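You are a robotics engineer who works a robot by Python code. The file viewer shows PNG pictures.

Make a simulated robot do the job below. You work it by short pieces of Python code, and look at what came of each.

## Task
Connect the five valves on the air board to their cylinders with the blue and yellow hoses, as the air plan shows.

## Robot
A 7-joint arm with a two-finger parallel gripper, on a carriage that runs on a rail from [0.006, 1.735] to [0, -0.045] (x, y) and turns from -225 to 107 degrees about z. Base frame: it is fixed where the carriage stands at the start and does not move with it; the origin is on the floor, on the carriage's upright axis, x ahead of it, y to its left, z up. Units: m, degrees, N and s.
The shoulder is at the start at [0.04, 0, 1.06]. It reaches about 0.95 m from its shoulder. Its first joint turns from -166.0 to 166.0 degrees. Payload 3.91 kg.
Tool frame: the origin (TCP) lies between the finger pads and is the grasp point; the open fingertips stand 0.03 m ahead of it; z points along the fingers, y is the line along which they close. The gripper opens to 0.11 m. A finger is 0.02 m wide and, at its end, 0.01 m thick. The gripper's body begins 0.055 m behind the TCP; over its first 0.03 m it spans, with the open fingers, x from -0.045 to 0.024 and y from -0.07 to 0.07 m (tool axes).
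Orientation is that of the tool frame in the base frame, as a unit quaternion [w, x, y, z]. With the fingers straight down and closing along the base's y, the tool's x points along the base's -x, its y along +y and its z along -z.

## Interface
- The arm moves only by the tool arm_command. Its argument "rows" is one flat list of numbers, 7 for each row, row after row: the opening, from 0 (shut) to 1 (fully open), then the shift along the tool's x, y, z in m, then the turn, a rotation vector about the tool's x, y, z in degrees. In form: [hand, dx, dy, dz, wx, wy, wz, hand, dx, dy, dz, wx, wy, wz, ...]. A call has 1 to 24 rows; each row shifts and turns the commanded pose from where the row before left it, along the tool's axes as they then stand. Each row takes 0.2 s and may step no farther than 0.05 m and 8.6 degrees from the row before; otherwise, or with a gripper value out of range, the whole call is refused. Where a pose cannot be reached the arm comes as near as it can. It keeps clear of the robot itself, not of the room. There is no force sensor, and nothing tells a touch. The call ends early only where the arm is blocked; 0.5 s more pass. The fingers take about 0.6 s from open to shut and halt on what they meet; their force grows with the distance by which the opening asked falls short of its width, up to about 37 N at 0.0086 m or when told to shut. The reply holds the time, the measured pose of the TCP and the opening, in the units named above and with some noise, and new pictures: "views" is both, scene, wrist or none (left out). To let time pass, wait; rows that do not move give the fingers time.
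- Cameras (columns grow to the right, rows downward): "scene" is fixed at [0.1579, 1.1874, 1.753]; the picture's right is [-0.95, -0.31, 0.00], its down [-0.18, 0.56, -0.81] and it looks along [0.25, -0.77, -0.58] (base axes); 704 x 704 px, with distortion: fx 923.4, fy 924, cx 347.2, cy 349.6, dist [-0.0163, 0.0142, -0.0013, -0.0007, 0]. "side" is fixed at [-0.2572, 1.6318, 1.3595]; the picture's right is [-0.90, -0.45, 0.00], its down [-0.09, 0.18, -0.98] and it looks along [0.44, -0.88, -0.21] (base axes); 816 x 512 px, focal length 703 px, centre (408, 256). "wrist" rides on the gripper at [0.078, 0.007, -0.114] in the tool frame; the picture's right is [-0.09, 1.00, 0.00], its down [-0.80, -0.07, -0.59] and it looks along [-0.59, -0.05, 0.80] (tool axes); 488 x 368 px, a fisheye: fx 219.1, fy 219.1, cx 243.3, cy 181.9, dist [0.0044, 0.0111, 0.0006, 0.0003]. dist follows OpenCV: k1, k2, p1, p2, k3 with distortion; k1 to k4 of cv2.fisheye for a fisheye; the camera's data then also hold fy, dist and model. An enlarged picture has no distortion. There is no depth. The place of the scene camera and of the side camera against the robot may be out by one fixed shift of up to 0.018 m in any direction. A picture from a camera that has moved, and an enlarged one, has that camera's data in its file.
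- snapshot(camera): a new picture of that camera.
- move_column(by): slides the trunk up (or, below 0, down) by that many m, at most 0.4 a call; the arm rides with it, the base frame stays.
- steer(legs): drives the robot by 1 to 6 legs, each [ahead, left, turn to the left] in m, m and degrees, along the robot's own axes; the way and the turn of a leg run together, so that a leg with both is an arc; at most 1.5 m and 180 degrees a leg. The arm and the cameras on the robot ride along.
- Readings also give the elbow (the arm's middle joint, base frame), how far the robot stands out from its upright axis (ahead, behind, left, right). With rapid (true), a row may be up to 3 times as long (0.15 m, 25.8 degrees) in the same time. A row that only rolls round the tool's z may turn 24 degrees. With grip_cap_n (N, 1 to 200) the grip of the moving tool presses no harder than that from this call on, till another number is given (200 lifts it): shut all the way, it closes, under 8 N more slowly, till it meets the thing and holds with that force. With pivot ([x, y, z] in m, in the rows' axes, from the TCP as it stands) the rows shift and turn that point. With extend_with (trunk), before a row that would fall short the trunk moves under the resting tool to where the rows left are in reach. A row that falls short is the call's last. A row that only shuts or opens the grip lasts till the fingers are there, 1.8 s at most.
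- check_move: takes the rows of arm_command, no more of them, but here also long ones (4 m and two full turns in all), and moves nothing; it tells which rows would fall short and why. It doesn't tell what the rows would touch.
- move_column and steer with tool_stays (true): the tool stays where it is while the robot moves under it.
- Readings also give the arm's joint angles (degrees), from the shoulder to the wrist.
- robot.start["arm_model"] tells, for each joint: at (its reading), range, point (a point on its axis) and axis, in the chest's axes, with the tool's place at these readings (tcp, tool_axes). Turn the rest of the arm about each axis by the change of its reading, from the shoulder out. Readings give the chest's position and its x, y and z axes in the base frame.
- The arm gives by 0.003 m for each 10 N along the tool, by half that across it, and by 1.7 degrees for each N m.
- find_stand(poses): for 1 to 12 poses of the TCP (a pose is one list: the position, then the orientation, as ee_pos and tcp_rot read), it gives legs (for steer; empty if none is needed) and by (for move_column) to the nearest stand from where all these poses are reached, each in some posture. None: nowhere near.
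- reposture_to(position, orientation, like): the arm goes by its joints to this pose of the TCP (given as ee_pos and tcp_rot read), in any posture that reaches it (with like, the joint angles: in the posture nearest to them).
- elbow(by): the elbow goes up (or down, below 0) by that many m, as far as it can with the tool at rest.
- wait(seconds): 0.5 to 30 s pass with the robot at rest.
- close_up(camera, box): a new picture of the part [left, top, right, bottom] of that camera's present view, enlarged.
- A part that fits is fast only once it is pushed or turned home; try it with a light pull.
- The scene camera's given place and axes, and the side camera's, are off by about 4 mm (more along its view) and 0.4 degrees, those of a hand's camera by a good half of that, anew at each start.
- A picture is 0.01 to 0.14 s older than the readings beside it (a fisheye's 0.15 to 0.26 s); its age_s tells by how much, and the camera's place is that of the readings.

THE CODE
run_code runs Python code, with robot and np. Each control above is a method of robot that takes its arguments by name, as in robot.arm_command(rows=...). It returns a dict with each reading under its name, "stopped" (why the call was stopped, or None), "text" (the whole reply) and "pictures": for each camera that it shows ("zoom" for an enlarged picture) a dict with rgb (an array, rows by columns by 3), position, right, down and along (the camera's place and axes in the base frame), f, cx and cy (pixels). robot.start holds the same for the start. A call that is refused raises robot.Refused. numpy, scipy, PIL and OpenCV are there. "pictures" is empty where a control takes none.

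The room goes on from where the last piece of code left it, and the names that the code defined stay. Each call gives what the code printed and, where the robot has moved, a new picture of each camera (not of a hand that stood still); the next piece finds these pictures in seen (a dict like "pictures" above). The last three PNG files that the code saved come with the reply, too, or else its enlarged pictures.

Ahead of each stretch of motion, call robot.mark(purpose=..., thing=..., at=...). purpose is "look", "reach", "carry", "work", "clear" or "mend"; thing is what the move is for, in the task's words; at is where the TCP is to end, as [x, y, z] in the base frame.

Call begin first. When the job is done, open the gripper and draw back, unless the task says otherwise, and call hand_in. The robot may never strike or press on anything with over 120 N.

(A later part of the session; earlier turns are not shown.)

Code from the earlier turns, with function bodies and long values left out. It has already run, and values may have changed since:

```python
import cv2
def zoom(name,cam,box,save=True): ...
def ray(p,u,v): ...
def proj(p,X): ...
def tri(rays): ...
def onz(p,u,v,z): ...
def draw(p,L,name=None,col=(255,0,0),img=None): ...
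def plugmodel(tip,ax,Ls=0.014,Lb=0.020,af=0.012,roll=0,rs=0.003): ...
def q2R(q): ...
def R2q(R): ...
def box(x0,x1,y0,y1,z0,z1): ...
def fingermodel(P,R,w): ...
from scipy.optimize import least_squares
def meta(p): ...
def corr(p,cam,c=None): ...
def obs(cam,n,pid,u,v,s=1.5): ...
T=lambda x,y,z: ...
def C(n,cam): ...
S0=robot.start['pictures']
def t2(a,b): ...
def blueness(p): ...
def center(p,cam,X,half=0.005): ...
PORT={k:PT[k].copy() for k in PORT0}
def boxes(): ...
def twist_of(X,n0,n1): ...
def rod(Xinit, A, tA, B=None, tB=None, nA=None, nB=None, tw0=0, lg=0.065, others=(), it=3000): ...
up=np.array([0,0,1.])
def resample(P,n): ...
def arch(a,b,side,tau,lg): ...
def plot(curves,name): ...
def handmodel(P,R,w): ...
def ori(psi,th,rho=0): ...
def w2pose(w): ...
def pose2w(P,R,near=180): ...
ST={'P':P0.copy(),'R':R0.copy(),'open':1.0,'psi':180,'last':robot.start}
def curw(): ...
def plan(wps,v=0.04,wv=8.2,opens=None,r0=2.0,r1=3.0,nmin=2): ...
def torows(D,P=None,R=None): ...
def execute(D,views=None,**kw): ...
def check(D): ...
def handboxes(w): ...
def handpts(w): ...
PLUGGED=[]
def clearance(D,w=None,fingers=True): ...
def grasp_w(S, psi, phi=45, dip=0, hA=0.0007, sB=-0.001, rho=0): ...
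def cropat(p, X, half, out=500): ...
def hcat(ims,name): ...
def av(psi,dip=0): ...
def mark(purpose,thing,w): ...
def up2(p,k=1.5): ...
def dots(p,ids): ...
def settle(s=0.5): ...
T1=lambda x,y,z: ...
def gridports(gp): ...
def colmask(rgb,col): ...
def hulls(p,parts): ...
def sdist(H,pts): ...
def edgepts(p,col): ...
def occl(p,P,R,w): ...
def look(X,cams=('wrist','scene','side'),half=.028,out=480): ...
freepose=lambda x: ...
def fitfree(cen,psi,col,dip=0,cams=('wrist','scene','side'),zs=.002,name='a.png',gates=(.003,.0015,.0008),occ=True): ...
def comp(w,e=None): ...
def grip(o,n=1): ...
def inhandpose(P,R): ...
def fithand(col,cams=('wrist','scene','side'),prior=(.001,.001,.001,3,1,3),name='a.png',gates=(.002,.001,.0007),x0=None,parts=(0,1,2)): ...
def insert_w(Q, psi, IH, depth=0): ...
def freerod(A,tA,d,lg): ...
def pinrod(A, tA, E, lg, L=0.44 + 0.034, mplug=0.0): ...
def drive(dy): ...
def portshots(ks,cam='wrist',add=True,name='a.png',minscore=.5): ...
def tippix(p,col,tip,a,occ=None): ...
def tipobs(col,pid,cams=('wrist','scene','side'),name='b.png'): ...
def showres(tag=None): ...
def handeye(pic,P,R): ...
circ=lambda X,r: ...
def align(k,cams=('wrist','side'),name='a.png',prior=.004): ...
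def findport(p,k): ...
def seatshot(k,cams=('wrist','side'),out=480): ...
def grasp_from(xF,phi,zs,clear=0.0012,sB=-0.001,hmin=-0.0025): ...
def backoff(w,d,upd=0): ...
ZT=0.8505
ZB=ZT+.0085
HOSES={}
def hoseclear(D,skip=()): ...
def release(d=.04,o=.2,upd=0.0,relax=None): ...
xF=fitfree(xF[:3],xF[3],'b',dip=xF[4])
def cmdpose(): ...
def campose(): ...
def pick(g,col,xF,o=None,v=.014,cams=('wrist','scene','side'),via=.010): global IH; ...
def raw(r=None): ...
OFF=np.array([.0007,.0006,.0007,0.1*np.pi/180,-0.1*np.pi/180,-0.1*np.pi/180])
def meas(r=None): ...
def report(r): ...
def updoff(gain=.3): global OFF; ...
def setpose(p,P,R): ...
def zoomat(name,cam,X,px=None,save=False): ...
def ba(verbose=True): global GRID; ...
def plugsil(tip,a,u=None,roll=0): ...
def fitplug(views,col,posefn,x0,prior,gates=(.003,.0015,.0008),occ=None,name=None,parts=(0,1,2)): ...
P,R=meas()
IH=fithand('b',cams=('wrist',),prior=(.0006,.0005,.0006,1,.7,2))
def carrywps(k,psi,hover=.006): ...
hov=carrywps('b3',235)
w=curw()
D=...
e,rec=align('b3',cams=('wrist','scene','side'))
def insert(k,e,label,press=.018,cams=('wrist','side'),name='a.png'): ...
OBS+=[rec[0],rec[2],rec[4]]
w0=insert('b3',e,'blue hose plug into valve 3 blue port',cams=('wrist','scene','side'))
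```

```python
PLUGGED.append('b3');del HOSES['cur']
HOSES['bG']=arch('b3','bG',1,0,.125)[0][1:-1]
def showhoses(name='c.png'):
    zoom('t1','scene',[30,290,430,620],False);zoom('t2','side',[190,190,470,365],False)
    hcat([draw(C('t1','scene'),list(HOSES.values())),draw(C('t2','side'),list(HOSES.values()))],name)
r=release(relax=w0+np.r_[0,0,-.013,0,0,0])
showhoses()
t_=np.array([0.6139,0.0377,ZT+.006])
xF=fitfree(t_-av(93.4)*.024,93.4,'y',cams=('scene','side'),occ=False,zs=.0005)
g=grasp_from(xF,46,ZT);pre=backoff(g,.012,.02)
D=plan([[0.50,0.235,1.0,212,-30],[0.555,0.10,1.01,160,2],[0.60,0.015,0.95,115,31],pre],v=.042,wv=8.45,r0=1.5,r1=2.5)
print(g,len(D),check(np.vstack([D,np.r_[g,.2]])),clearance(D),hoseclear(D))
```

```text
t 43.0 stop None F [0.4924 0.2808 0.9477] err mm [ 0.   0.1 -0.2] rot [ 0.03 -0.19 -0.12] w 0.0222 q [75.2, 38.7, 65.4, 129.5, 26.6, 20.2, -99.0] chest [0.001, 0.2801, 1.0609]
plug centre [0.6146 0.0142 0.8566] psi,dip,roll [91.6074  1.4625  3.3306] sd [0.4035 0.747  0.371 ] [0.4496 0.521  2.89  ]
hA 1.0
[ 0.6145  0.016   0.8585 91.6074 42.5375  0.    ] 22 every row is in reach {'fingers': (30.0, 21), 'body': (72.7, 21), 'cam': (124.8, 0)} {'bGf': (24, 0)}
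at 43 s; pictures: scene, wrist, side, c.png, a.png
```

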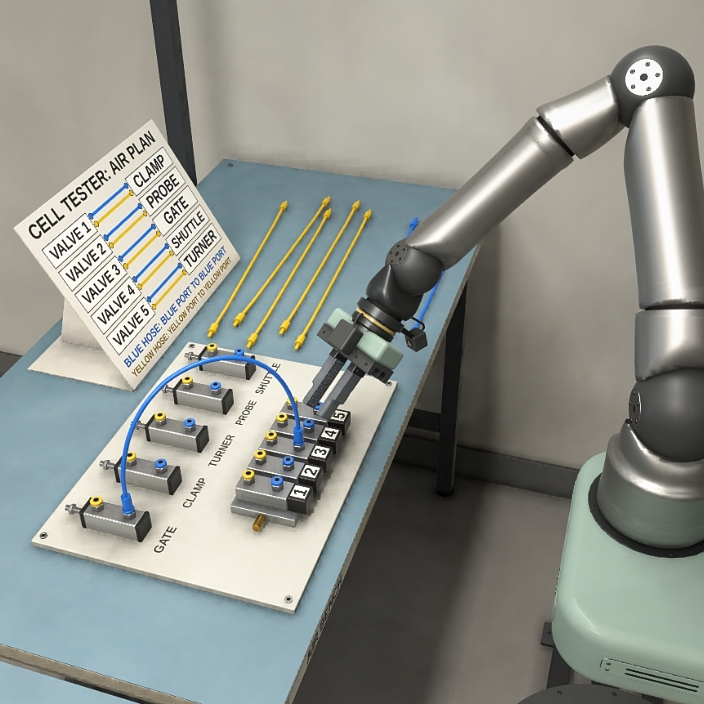

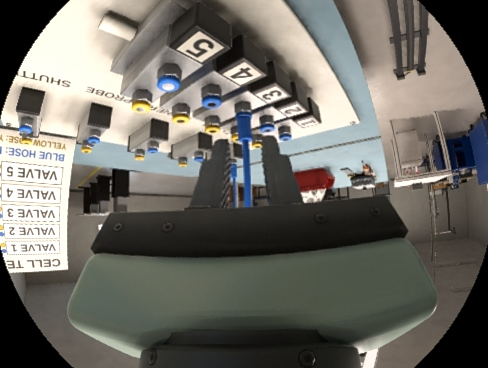

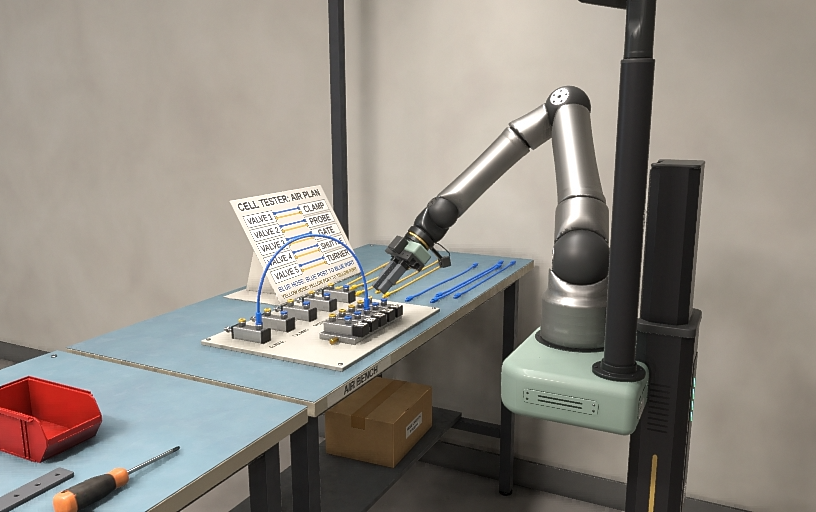

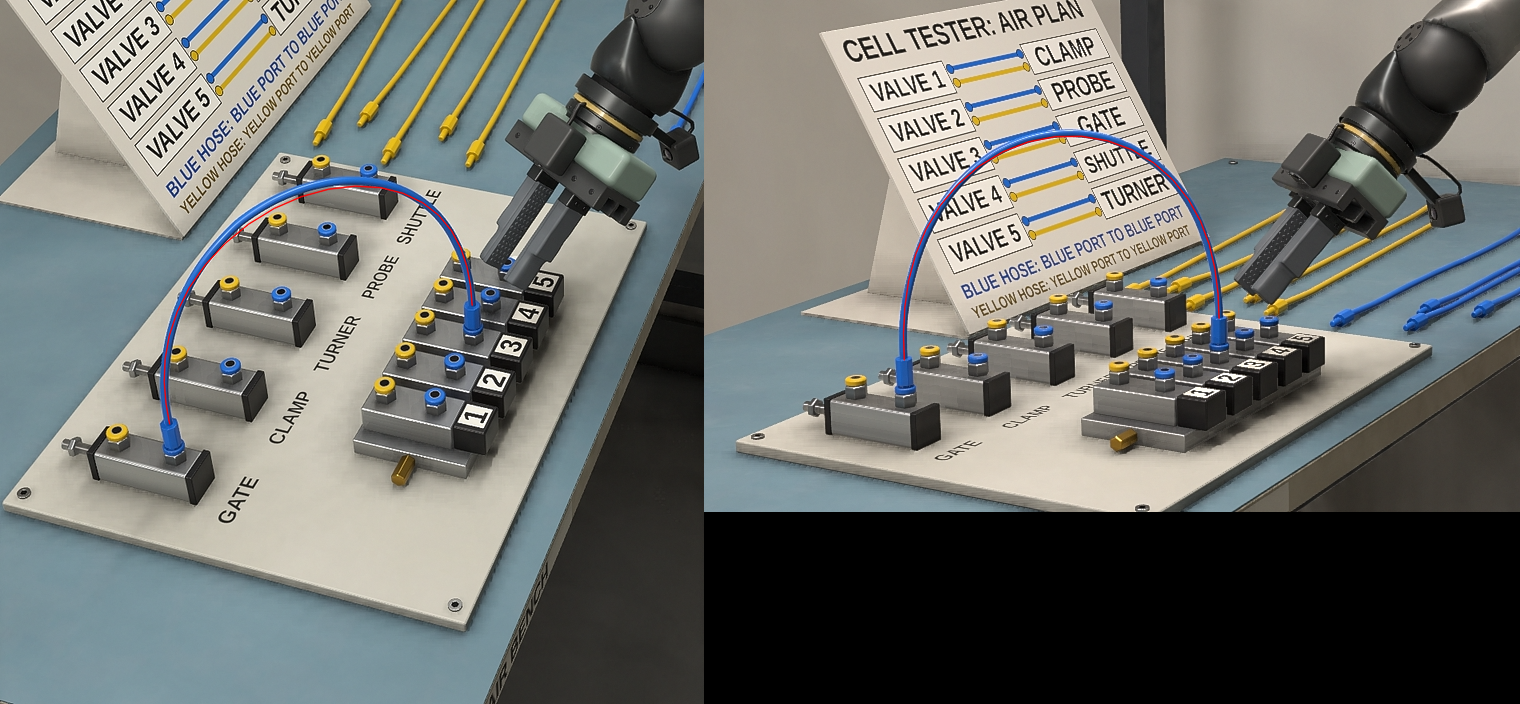

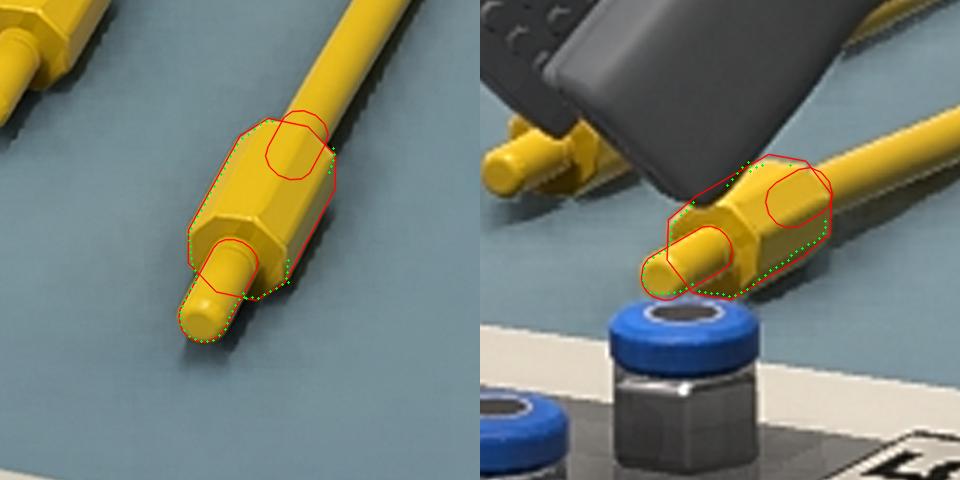

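```python
def off(w): return np.array(w)-np.r_[OFF[:3],0,0,0]
def reach(D,g,thing,col,xF,phi,zs,flat=True,cams=('wrist','scene','side')):
    mark('reach',thing,g);execute(D);settle();updoff()
    x=fitfree(xF[:3],xF[3],col,dip=xF[4],cams=cams,zs=.0005 if flat else .002,name='b.png')
    if flat: x[4]=0;x[2]=zs+.006
    return x,grasp_from(x,phi,zs,clear=.0008 if flat else .0012)
xF[4]=0
xF,g=reach(D,g,'yellow hose','y',xF,46,ZT)
print(g,off(g))
```

```text
t 48.0 stop None F [0.6162 0.006  0.8877] err mm [ 1.4 -1.9  0.4] rot [ 0.18  0.03 -0.12] w 0.0222 q [41.2, 71.3, 13.8, 39.4, 20.7, 96.0, 52.3] chest [0.0002, 0.279, 1.0603]
t 48.5 stop None F [0.6163 0.0059 0.8875] err mm [ 1.5 -2.   0.2] rot [ 0.18  0.03 -0.12] w 0.0222 q [41.2, 71.3, 13.8, 39.4, 20.7, 95.9, 52.2] chest [0.0004, 0.2789, 1.0603]
OFF [ 0.96 -0.56  0.34] [ 0.04 -0.01 -0.09] cam [ 0.7 -1.8  0.1]
plug centre [0.6151 0.0139 0.8563] psi,dip,roll [92.4084  0.3117  0.0883] sd [0.2022 0.2766 0.232 ] [0.247  0.407  2.0918]
hA 0.8
[ 0.615   0.0157  0.8582 92.4084 44.      0.    ] [ 0.6141  0.0163  0.8579 92.4084 44.      0.    ]
at 48 s; pictures: scene, wrist, side, b.png
```

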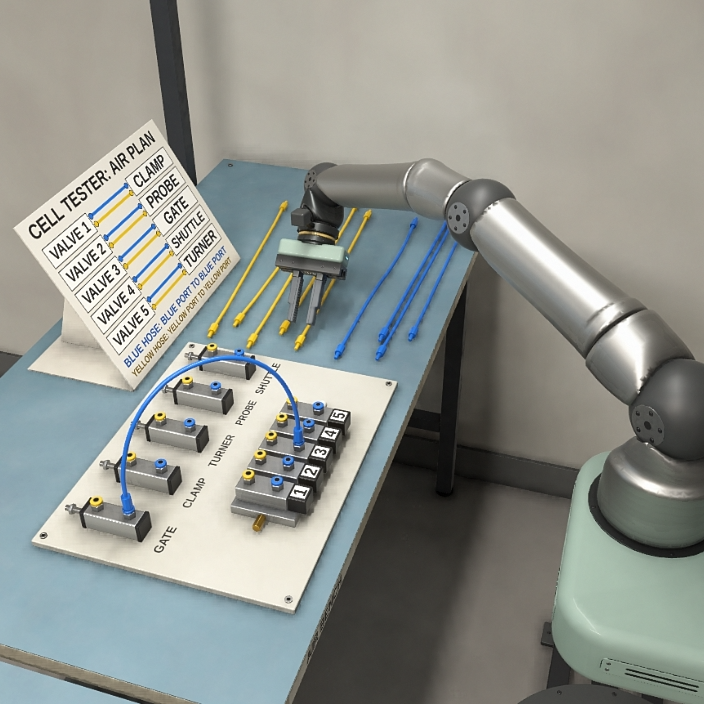

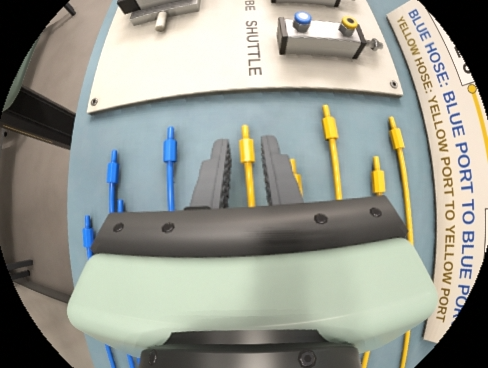

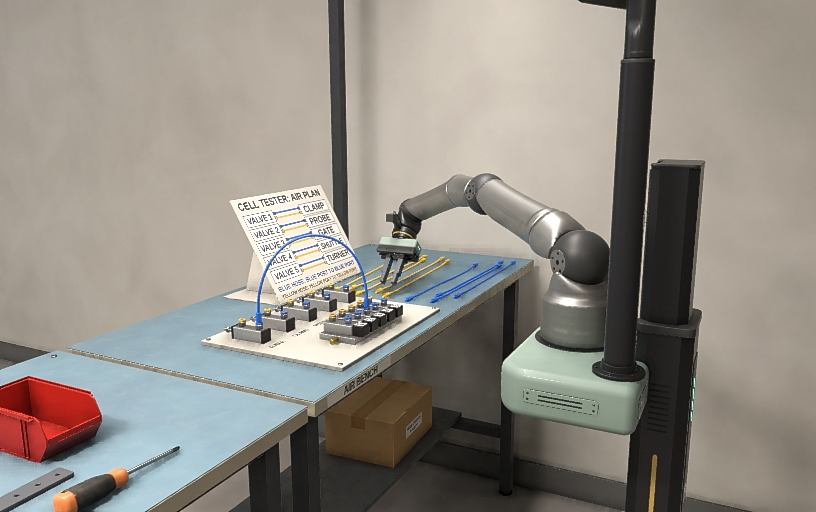

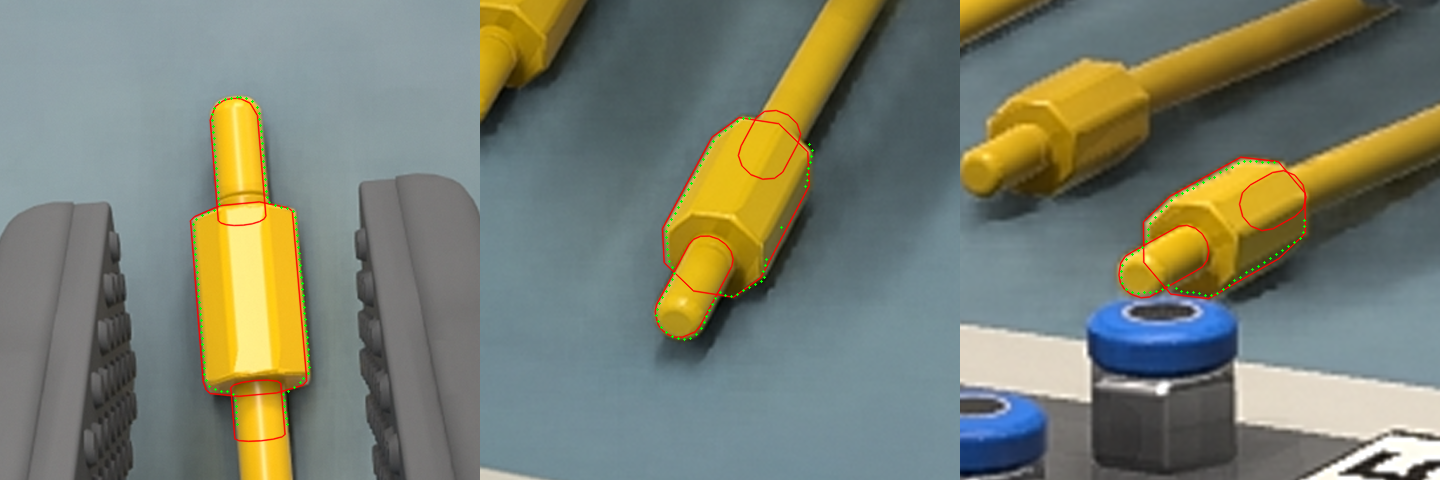

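```python
def pick(g,col,xF,o=None,v=.014,via=.010):
    global IH
    o=ST['open'] if o is None else o;g=off(g)
    D=plan([backoff(g,via*.4,via*.7),g],v=v,opens=[o,o],r0=1.2,r1=2.5)
    D=np.vstack([D,np.r_[g,o],np.r_[g,0]]);execute(D);settle();updoff(.2)
    P,R=meas();a=R.T@av(xF[3],xF[4]);IH=np.r_[R.T@(xF[:3]-P),np.degrees(np.arctan2(a[0],a[2])),0,0];print('expected',IH[:3]*1000,IH[3:]);IH[1]=0
    IH=fithand(col,cams=('wrist',),prior=(.0006,.0005,.0006,1,.7,2))
pick(g,'y',xF)
def tail(D,tip0):
    # drag of the far tip: reach of the hose as a function of the plug's height and pitch
    t=np.array(tip0[:2],float);out=[]
    for d in D:
        dip=IH[3]+(-d[4])*1.0; dip=np.clip(90-IH[3]-d[4],0,90);H=d[2]-.855
        L=.485-.065*(dip/90)**2;rho=np.sqrt(max(L*L-(H*(1+.3*dip/90))**2,.02))
        v=t-d[:2];n=np.linalg.norm(v)
        if n>rho: t=d[:2]+v/n*rho
        out.append(np.r_[t,rho-min(n,rho)])
    return np.array(out)
hov=carrywps('yG',108);w=curw()
wps=[w+np.r_[0,.003,.03,0,-4,0],[0.585,0.14,0.97,95,18],[0.595,0.27,1.01,98,2],[0.675,0.385,1.025,103,-16],[0.716,0.455,0.995,107,-37],hov+np.r_[0,0,.018,0,0,0],hov]
D=plan(wps,v=.034,wv=8,r1=4)
print(len(D),check(D),clearance(D[2:]),hoseclear(D));print(tail(D,[0.6355,-0.4664])[-12:])
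```

```text
t 50.2 stop None F [0.6144 0.0161 0.8596] err mm [ 0.3 -0.2  1.7] rot [ 0.03 -0.07 -0.08] w 0.0108 q [41.0, 73.7, 14.1, 40.0, 20.9, 94.5, 50.5] chest [0.0004, 0.2789, 1.0603]
t 50.7 stop None F [0.6144 0.0161 0.8596] err mm [ 0.3 -0.2  1.7] rot [ 0.03 -0.07 -0.08] w 0.0108 q [41.0, 73.7, 14.1, 40.0, 20.9, 94.5, 50.5] chest [0.0004, 0.2789, 1.0603]
OFF [ 0.85 -0.6   0.57] [ 0.04 -0.03 -0.09] cam [ 0.6 -1.6  1.2]
expected [-2.6698  0.0767 30.1886] [45.9597  0.      0.    ]
in hand [-3.3635 -0.0688 29.6326] [46.3823 -0.5245 -0.0037] sd [0.2796 0.0848 0.5127] [0.8517 0.2321 1.9949] tip [0.6138 0.037  0.8566] axis [-0.0497  0.9987  0.0074]
23 every row is in reach {'fingers': (19.6, 20), 'body': (74.4, 20), 'cam': (96.7, 20)} {'bGf': (19, 22), 'bGb': (19, 14)}
[[ 0.6143 -0.1404  0.    ]
 [ 0.6146 -0.1081  0.    ]
 [ 0.6163 -0.0773  0.    ]
 [ 0.6196 -0.0455  0.    ]
 [ 0.6243 -0.0111  0.    ]
 [ 0.6298  0.0216  0.    ]
 [ 0.6355  0.0512  0.    ]
 [ 0.6402  0.075   0.    ]
 [ 0.6423  0.0858  0.    ]
 [ 0.6423  0.0858  0.0013]
 [ 0.6423  0.0858  0.0057]
 [ 0.6423  0.0858  0.007 ]]
at 51 s; pictures: scene, wrist, side, a.png
```

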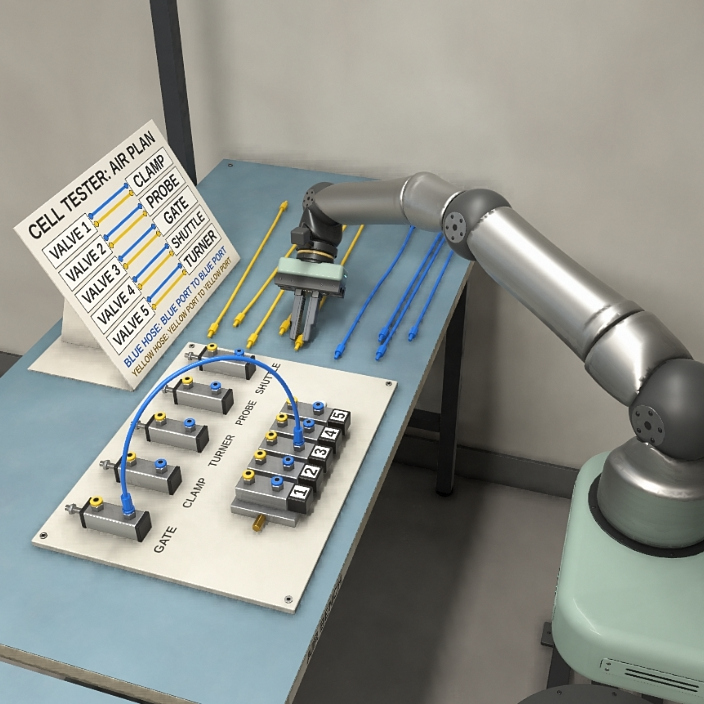

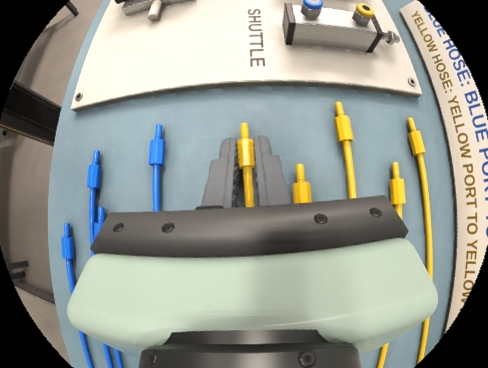

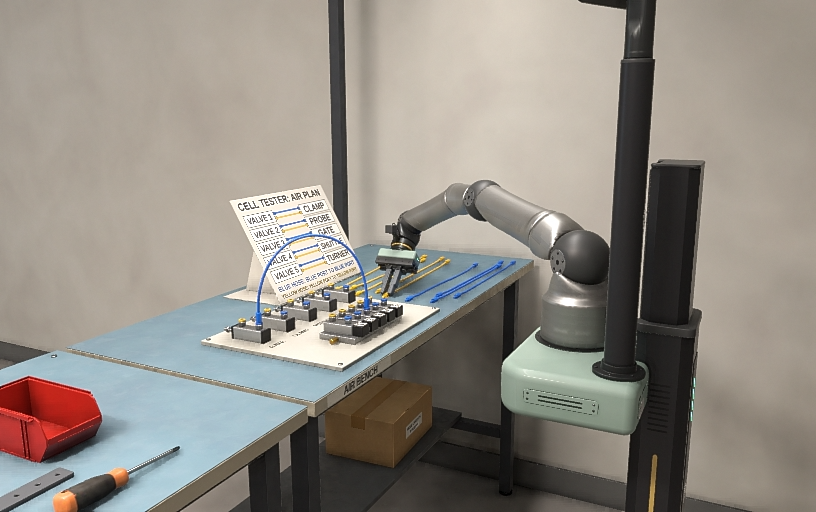

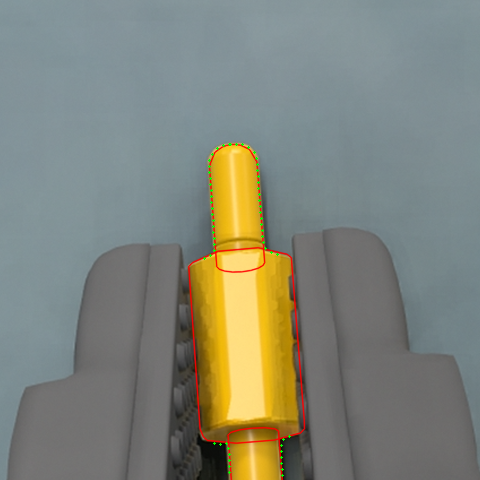

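```python
for xa,xb,yb in [(0.56,0.55,0.25),(0.54,0.54,0.25),(0.53,0.545,0.26)]:
    wps=[w+np.r_[-.003,.003,.03,0,-4,0],[xa,0.11,0.97,95,20],[xb,yb,1.015,98,4],[0.665,0.375,1.03,103,-15],[0.716,0.455,0.995,107,-37],hov+np.r_[0,0,.018,0,0,0],hov]
    D=plan(wps,v=.037,wv=8,r1=4);tl=tail(D,[0.6355,-0.4664])
    print(len(D),check(D),clearance(D[2:]),hoseclear(D),tl[-1],tl[:,0].min())
```

```text
23 every row is in reach {'fingers': (19.6, 20), 'body': (74.4, 20), 'cam': (96.7, 20)} {'bGf': (19, 22), 'bGb': (24, 14)} [0.6305 0.0877 0.0064] 0.5974732257704292
23 every row is in reach {'fingers': (19.6, 20), 'body': (74.4, 20), 'cam': (96.7, 20)} {'bGf': (19, 22), 'bGb': (25, 15)} [0.6265 0.0884 0.0062] 0.5912024975063697
23 every row is in reach {'fingers': (19.6, 20), 'body': (74.4, 20), 'cam': (96.7, 20)} {'bGf': (19, 22), 'bGb': (25, 15)} [0.6259 0.0886 0.0062] 0.5899651686884052
at 51 s; pictures: scene, wrist, side
```

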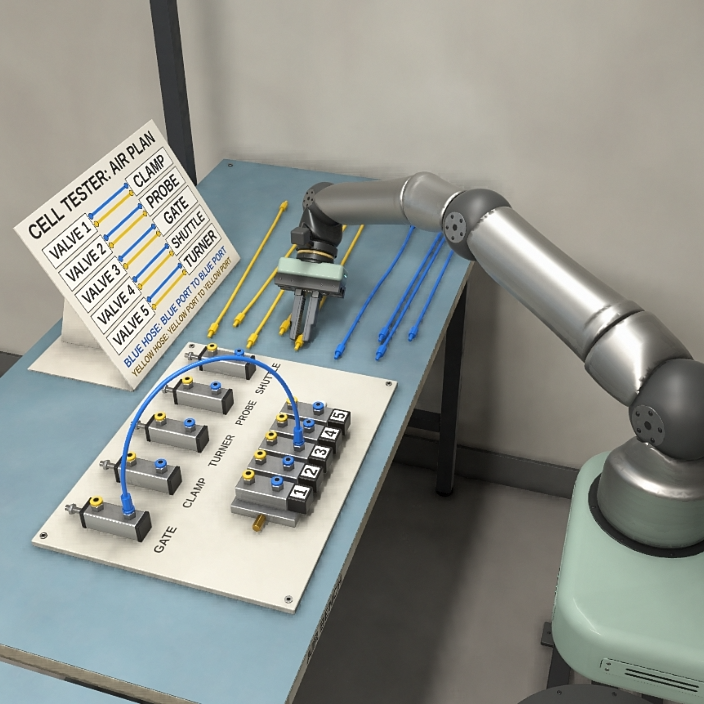

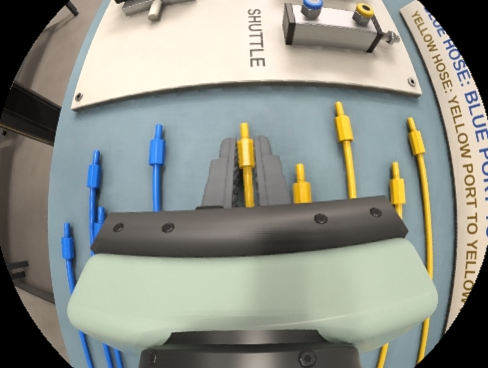

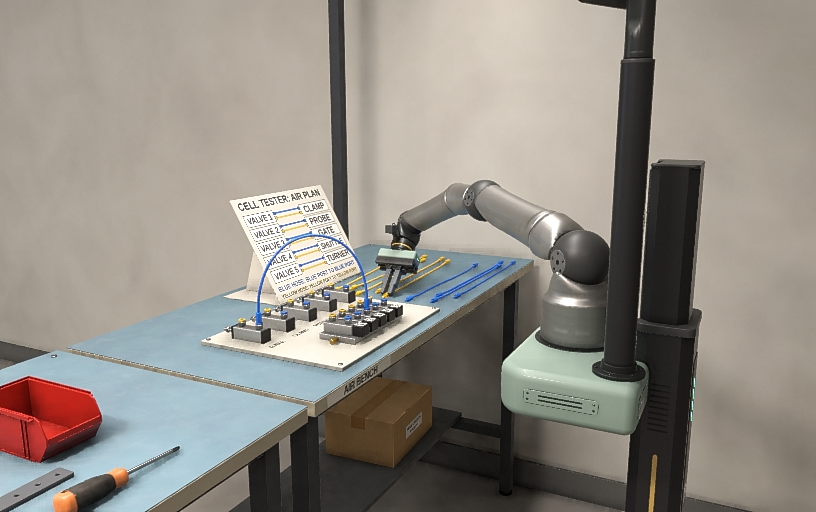

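```python
def tt(a,b): return tri([ray(C(a[0],'scene'),*a[1:]),ray(C(b[0],'side'),*b[1:])])
print('G cap top near', tt(('c1',392,484),('v3',270,342)),'G cap top far',tt(('c1',447,409),('v3',312,324)),'G cap bottom near',tt(('c1',411,562),('v3',272,404)))
print('G front cap',tt(('c1',98,417),('v3',108,313)))
print('coil1 top near corner',tt(('v1',426,530),('v2',425,305)),'valve1 top +x corner',tt(('v1',96,482),('v2',176,272)),'base',tt(('v1',75,566),('v2',149,340)),tt(('v1',378,668),('v2',378,415)))
print('silencer',onz(C('v1','scene'),510,85,0.866))
for xa,xb,yb in [(0.51,0.51,0.22),(0.50,0.50,0.21)]:
    wps=[w+np.r_[-.005,.003,.03,0,-4,0],[xa+.015,0.09,0.97,95,22],[xb,yb,1.02,98,7],[0.60,0.315,1.03,101,-5],[0.68,0.395,1.03,104,-20],[0.716,0.457,0.995,107,-37],hov+np.r_[0,0,.018,0,0,0],hov]
    D=plan(wps,v=.04,wv=8,r1=3.5);tl=tail(D,[0.6355,-0.4664])
    print(len(D),check(D),clearance(D[2:]),hoseclear(D),tl[-1],tl[:,0].min())
```

```text
G cap top near (array([0.6559, 0.4903, 0.8864]), [0.0006406826940616374, 0.0006406826940616181]) G cap top far (array([0.6548, 0.4633, 0.8865]), [0.0005034210905959745, 0.0005034210905959451]) G cap bottom near (array([0.6541, 0.4922, 0.8603]), [0.0001168217432365845, 0.00011682174323675411])
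G front cap (array([0.7372, 0.4942, 0.8887]), [4.755473384242507e-06, 4.755473384132266e-06])
coil1 top near corner (array([0.4703, 0.3878, 0.8928]), [0.0007793329761636023, 0.0007793329761634585]) valve1 top +x corner (array([0.5628, 0.398 , 0.8941]), [0.00014372771615431487, 0.00014372771615417116]) base (array([0.5653, 0.4115, 0.8736]), [2.2137736160348485e-05, 2.213773616037107e-05]) (array([0.4763, 0.4108, 0.8605]), [7.26841743942372e-05, 7.268417439422513e-05])
silencer [0.5209 0.1674 0.866 ]
22 every row is in reach {'fingers': (19.6, 19), 'body': (74.4, 19), 'cam': (96.7, 19)} {'bGf': (19, 21), 'bGb': (24, 14)} [0.6216 0.0909 0.0074] 0.5818185016288435
22 every row is in reach {'fingers': (19.6, 19), 'body': (74.4, 19), 'cam': (96.7, 19)} {'bGf': (19, 21), 'bGb': (24, 14)} [0.6196 0.0914 0.0075] 0.5782100519098803
at 51 s; pictures: scene, wrist, side
```

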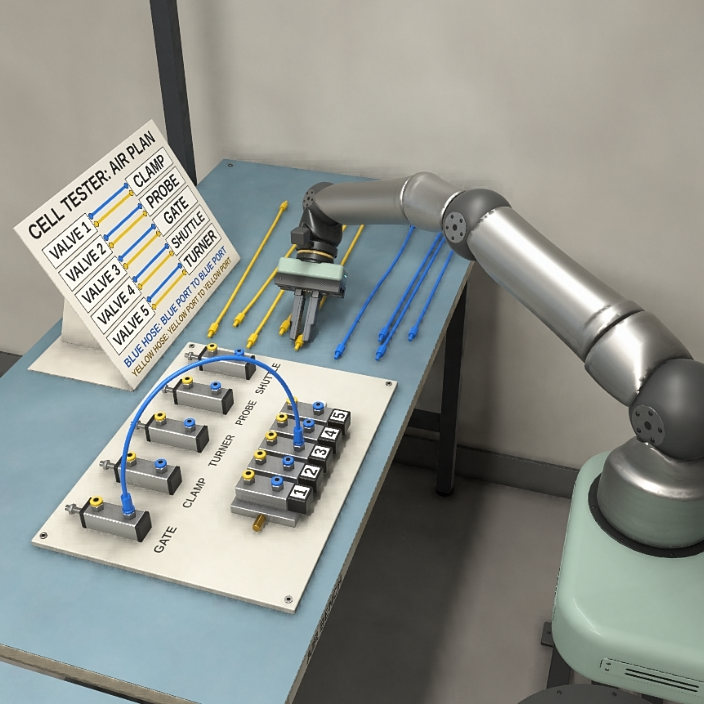

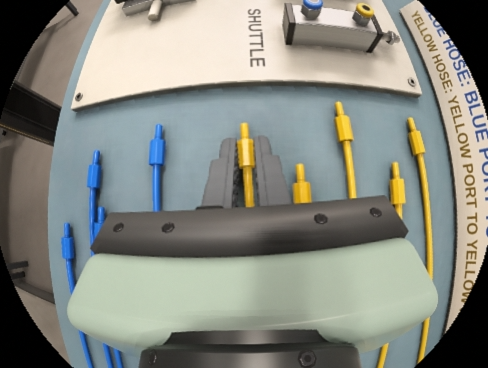

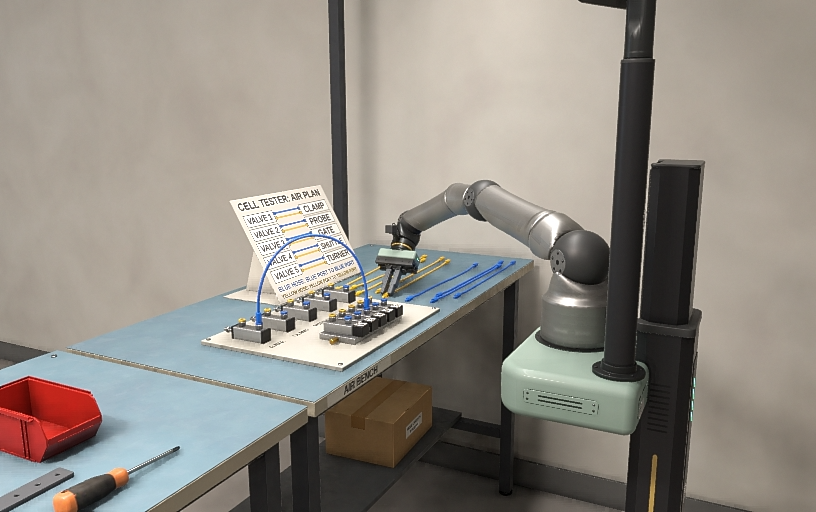

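```python
xa,xb,yb=0.51,0.51,0.22
wps=[w+np.r_[-.005,.003,.03,0,-4,0],[xa+.015,0.09,0.97,95,22],[xb,yb,1.02,98,7],[0.60,0.315,1.03,101,-5],[0.68,0.395,1.03,104,-20],[0.716,0.457,0.995,107,-37],hov+np.r_[0,0,.018,0,0,0],hov]
D=plan(wps,v=.037,wv=8,r1=3.5);print(len(D))
mark('carry','yellow hose',hov)
r=execute(D);r=settle();updoff()
e,rec=align('yG',cams=('wrist','side'))
x=fithand('y',name='b.png',prior=(.001,.0005,.001,2,.7,2),cams=('wrist','side'))
```

```text
24
t 55.9 stop None F [0.7205 0.48   0.9294] err mm [ 1.6 -0.3  0.6] rot [ 0.09  0.1  -0.02] w 0.0108 q [-31.1, 68.9, -3.4, 38.2, -42.1, 85.6, 110.1] chest [0.0004, 0.279, 1.0602]
t 56.4 stop None F [0.7207 0.4797 0.9292] err mm [ 1.8 -0.7  0.4] rot [0.05 0.12 0.06] w 0.0108 q [-31.1, 68.9, -3.4, 38.2, -42.1, 85.6, 110.1] chest [0.0004, 0.2789, 1.0602]
OFF [ 1.13 -0.64  0.51] [ 0.06  0.02 -0.06] cam [ 1.8 -0.8  0.3]
wrist port [-0.8   0.63] 0.95 tip [-0.02 -0.36] -0.06
side port [-0.22 -0.16] 0.63 tip [-0.44  0.45] -0.22
predicted port-tip [-0.2509  0.0098 -5.9178] measured [-1.3917  0.9397 -4.6065] sd [0.2141 0.4413 0.2705] res [ 0.1 -0.6  0.1 -0.8] axis [-0.0003  0.001  -1.    ]
in hand [-3.3302 -0.1514 29.6885] [49.1417 -0.1289 -0.1385] sd [0.3618 0.2193 0.6129] [0.9526 0.2191 1.9827] tip [0.7203 0.4789 0.9079] axis [-0.0085  0.0489 -0.9988]
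at 56 s; pictures: scene, wrist, side, a.png, b.png
```

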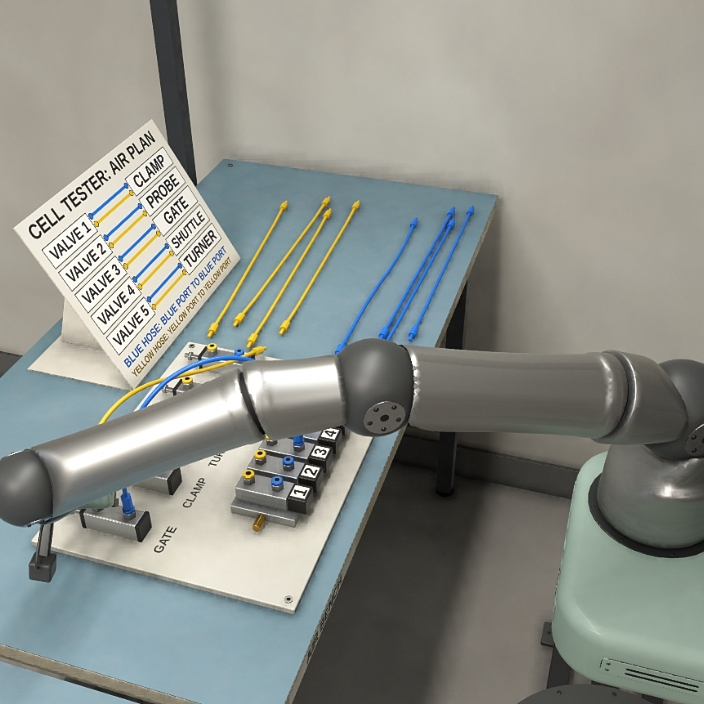

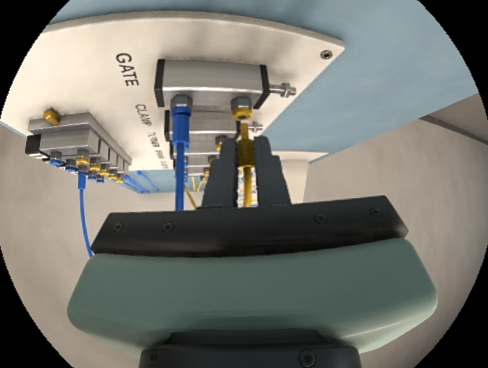

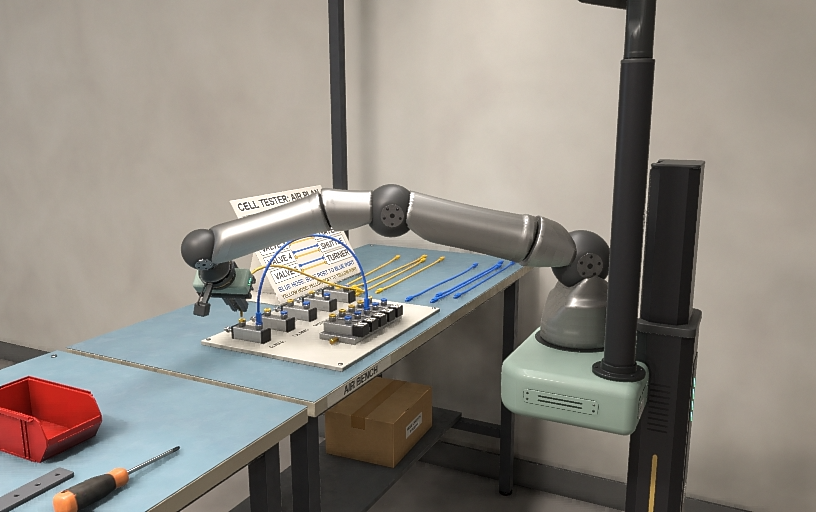

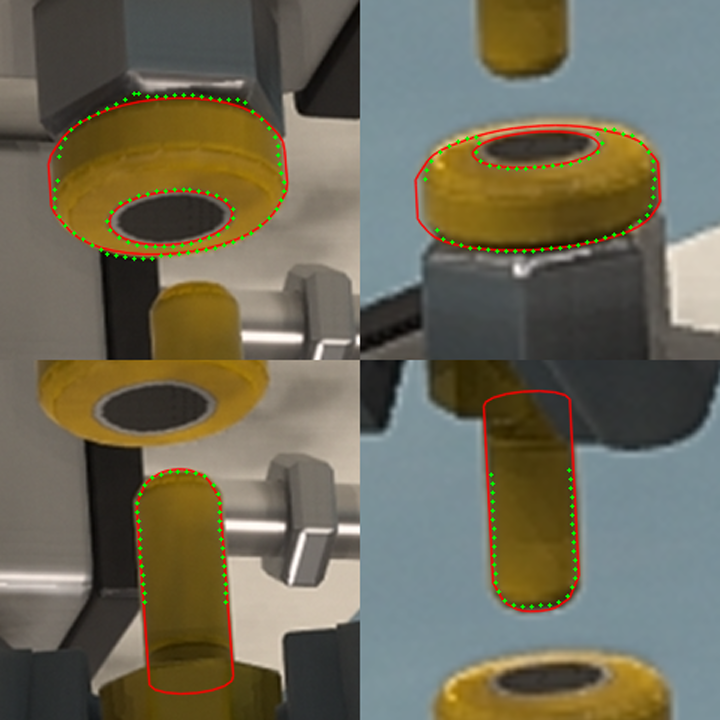

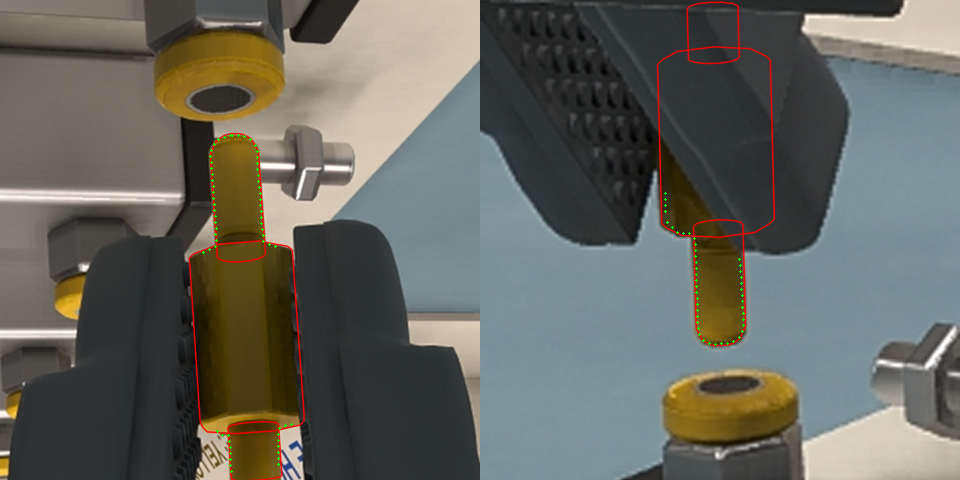

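```python
c0=onz(C(S0['scene'],'scene'),256,351,ZB+.01);print(c0)
V=look(c0,('scene','side'),half=.07,out=700);hcat([v['rgb'] for v in V],'a.png')
```

```text
[0.6665 0.0777 0.869 ]
at 56 s; pictures: a.png
```

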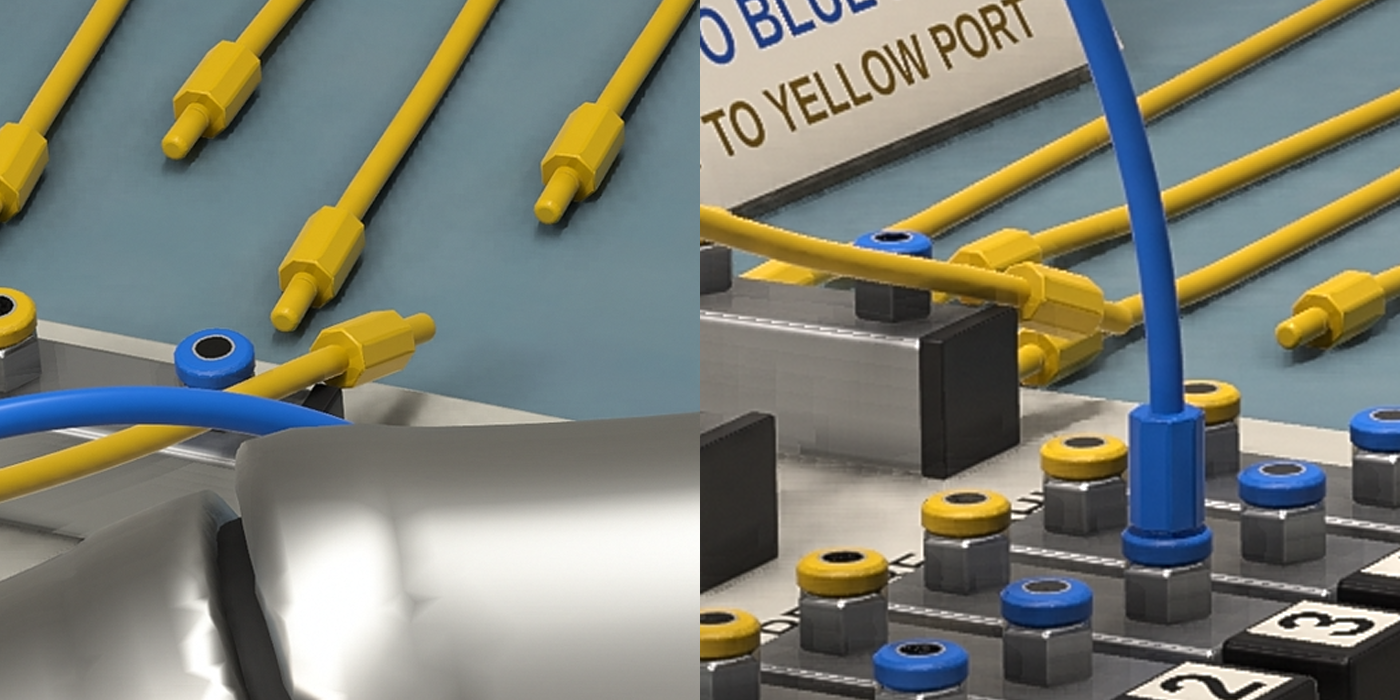

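```python
OBS+=[rec[0],rec[2]]
e[2]=-.0050
w0=insert('yG',e,'yellow hose plug into GATE yellow port',name='b.png')
V=look(c0+[-.01,.02,.015],('scene','side'),half=.05,out=700);hcat([v['rgb'] for v in V],'a.png')
```

```text
t 57.6 stop None F [0.7172 0.4809 0.9201] err mm [-0.3 -0.4  3.3] rot [-0.17  0.1  -0.13] w 0.0108 q [-31.3, 69.5, -3.6, 38.9, -42.1, 84.8, 111.1] chest [0.0002, 0.2789, 1.0602]
t 58.9 stop None F [0.7194 0.4802 0.9111] err mm [ 2.  -1.6 -1.9] rot [0.18 0.22 0.01] w 0.0108 q [-31.3, 69.9, -3.7, 39.1, -41.8, 84.3, 111.4] chest [0.0006, 0.2789, 1.0599]
t 59.5 stop None F [0.7194 0.4802 0.9111] err mm [ 2.  -1.6 -1.9] rot [ 0.24  0.3  -0.01] w 0.0108 q [-31.3, 69.9, -3.6, 39.0, -41.8, 84.4, 111.3] chest [0.0011, 0.2789, 1.0601]
at 59 s; pictures: scene, wrist, side, b.png, a.png
```

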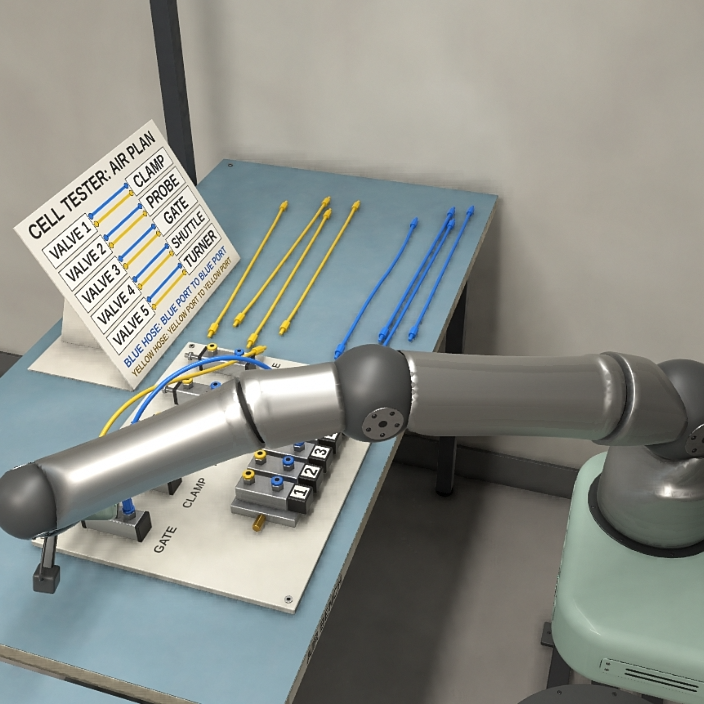

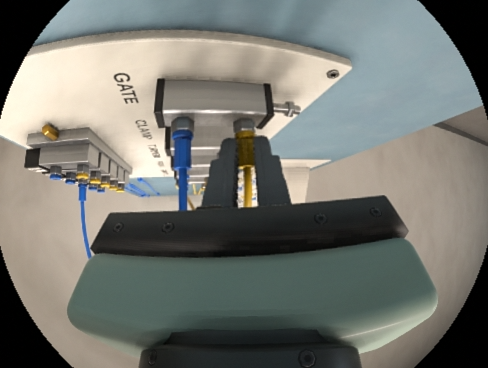

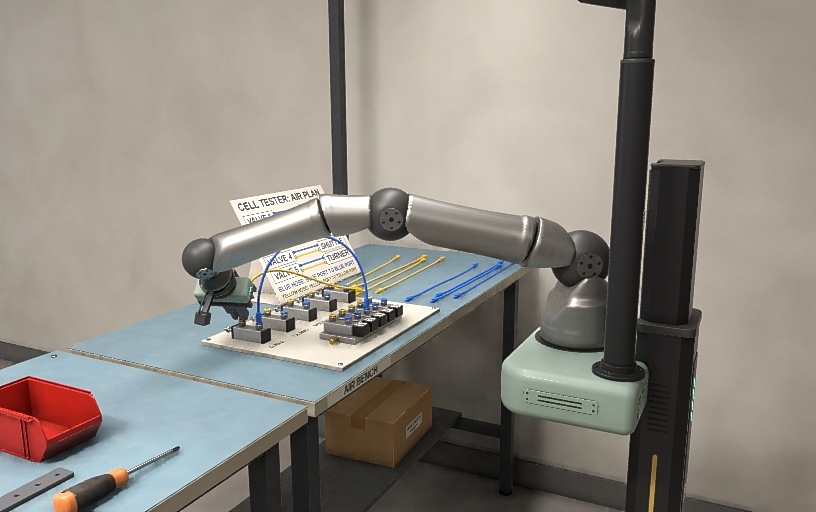

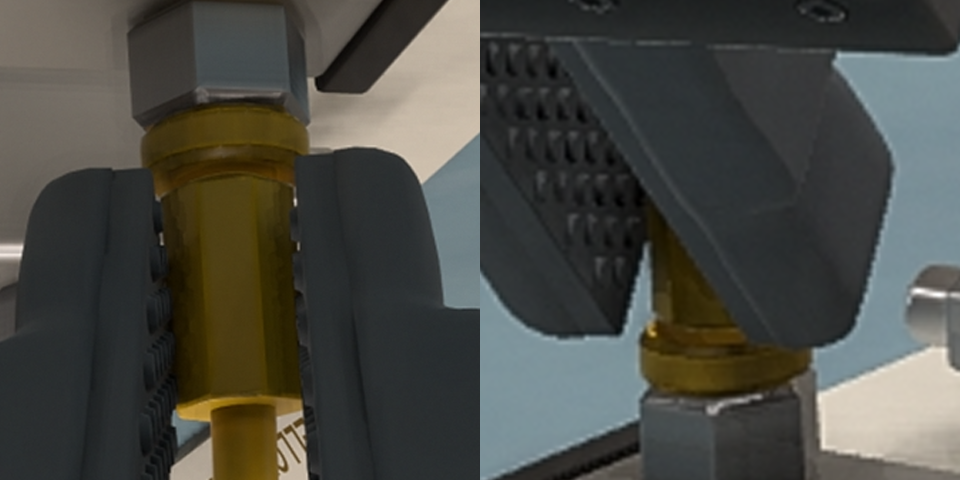

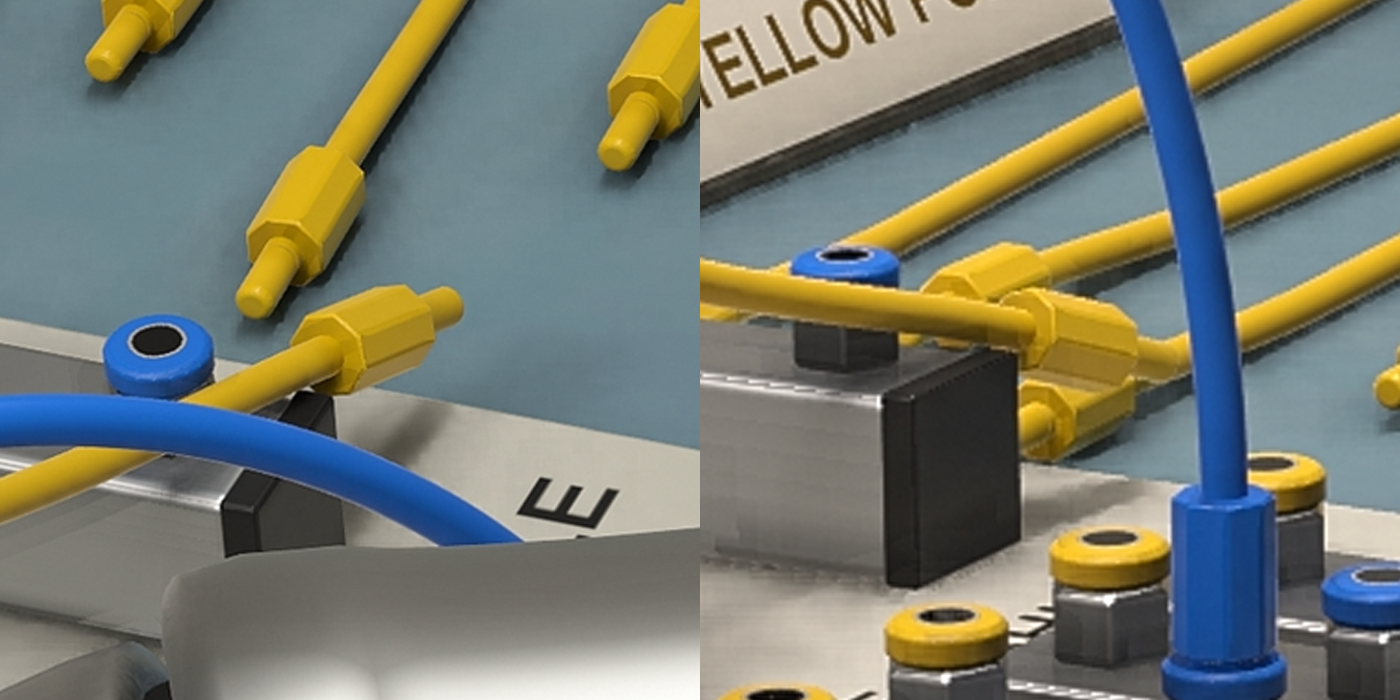

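```python
PLUGGED.append('yG')
r=release(relax=w0+np.r_[0,0,-.013,0,0,0],d=.035,upd=.005)
tp,e1=tri([ray(V[0],452,302),ray(V[1],1178-700,361)]);bk,e2=tri([ray(V[0],326,352),ray(V[1],1028-700,327)]);a=(tp-bk)/np.linalg.norm(tp-bk)
print(tp,bk,e1,e2,np.linalg.norm(tp-bk))
xF=fitfree(bk+a*.01,np.degrees(np.arctan2(a[1],a[0]))%360,'y',dip=-np.degrees(np.arcsin(a[2])),cams=('scene','side'),occ=False,gates=(.0015,.0008))
Vs=seatshot('yG',('wrist','side'))+seatshot('bG',('wrist','side'));hcat([v['rgb'] for v in Vs],'b.png')
```

```text
t 61.1 stop None F [0.7108 0.5038 0.9399] err mm [ 1.3 -1.5 -0.1] rot [-0.17  0.1  -0.13] w 0.0217 q [-33.2, 70.1, -3.8, 34.2, -41.3, 89.2, 109.5] chest [0.0009, 0.279, 1.0602]
[0.6504 0.0732 0.8771] [0.6563 0.105  0.889 ] [0.0006230522925305717, 0.0006230522925305808] [0.0005306178503108351, 0.0005306178503109347] 0.03446409175910898
plug centre [0.655  0.0964 0.8854] psi,dip,roll [259.3669  20.1377  -8.7987] sd [0.5094 0.9051 0.5221] [0.6146 0.356  2.3471]
at 61 s; pictures: scene, wrist, side, a.png, b.png
```

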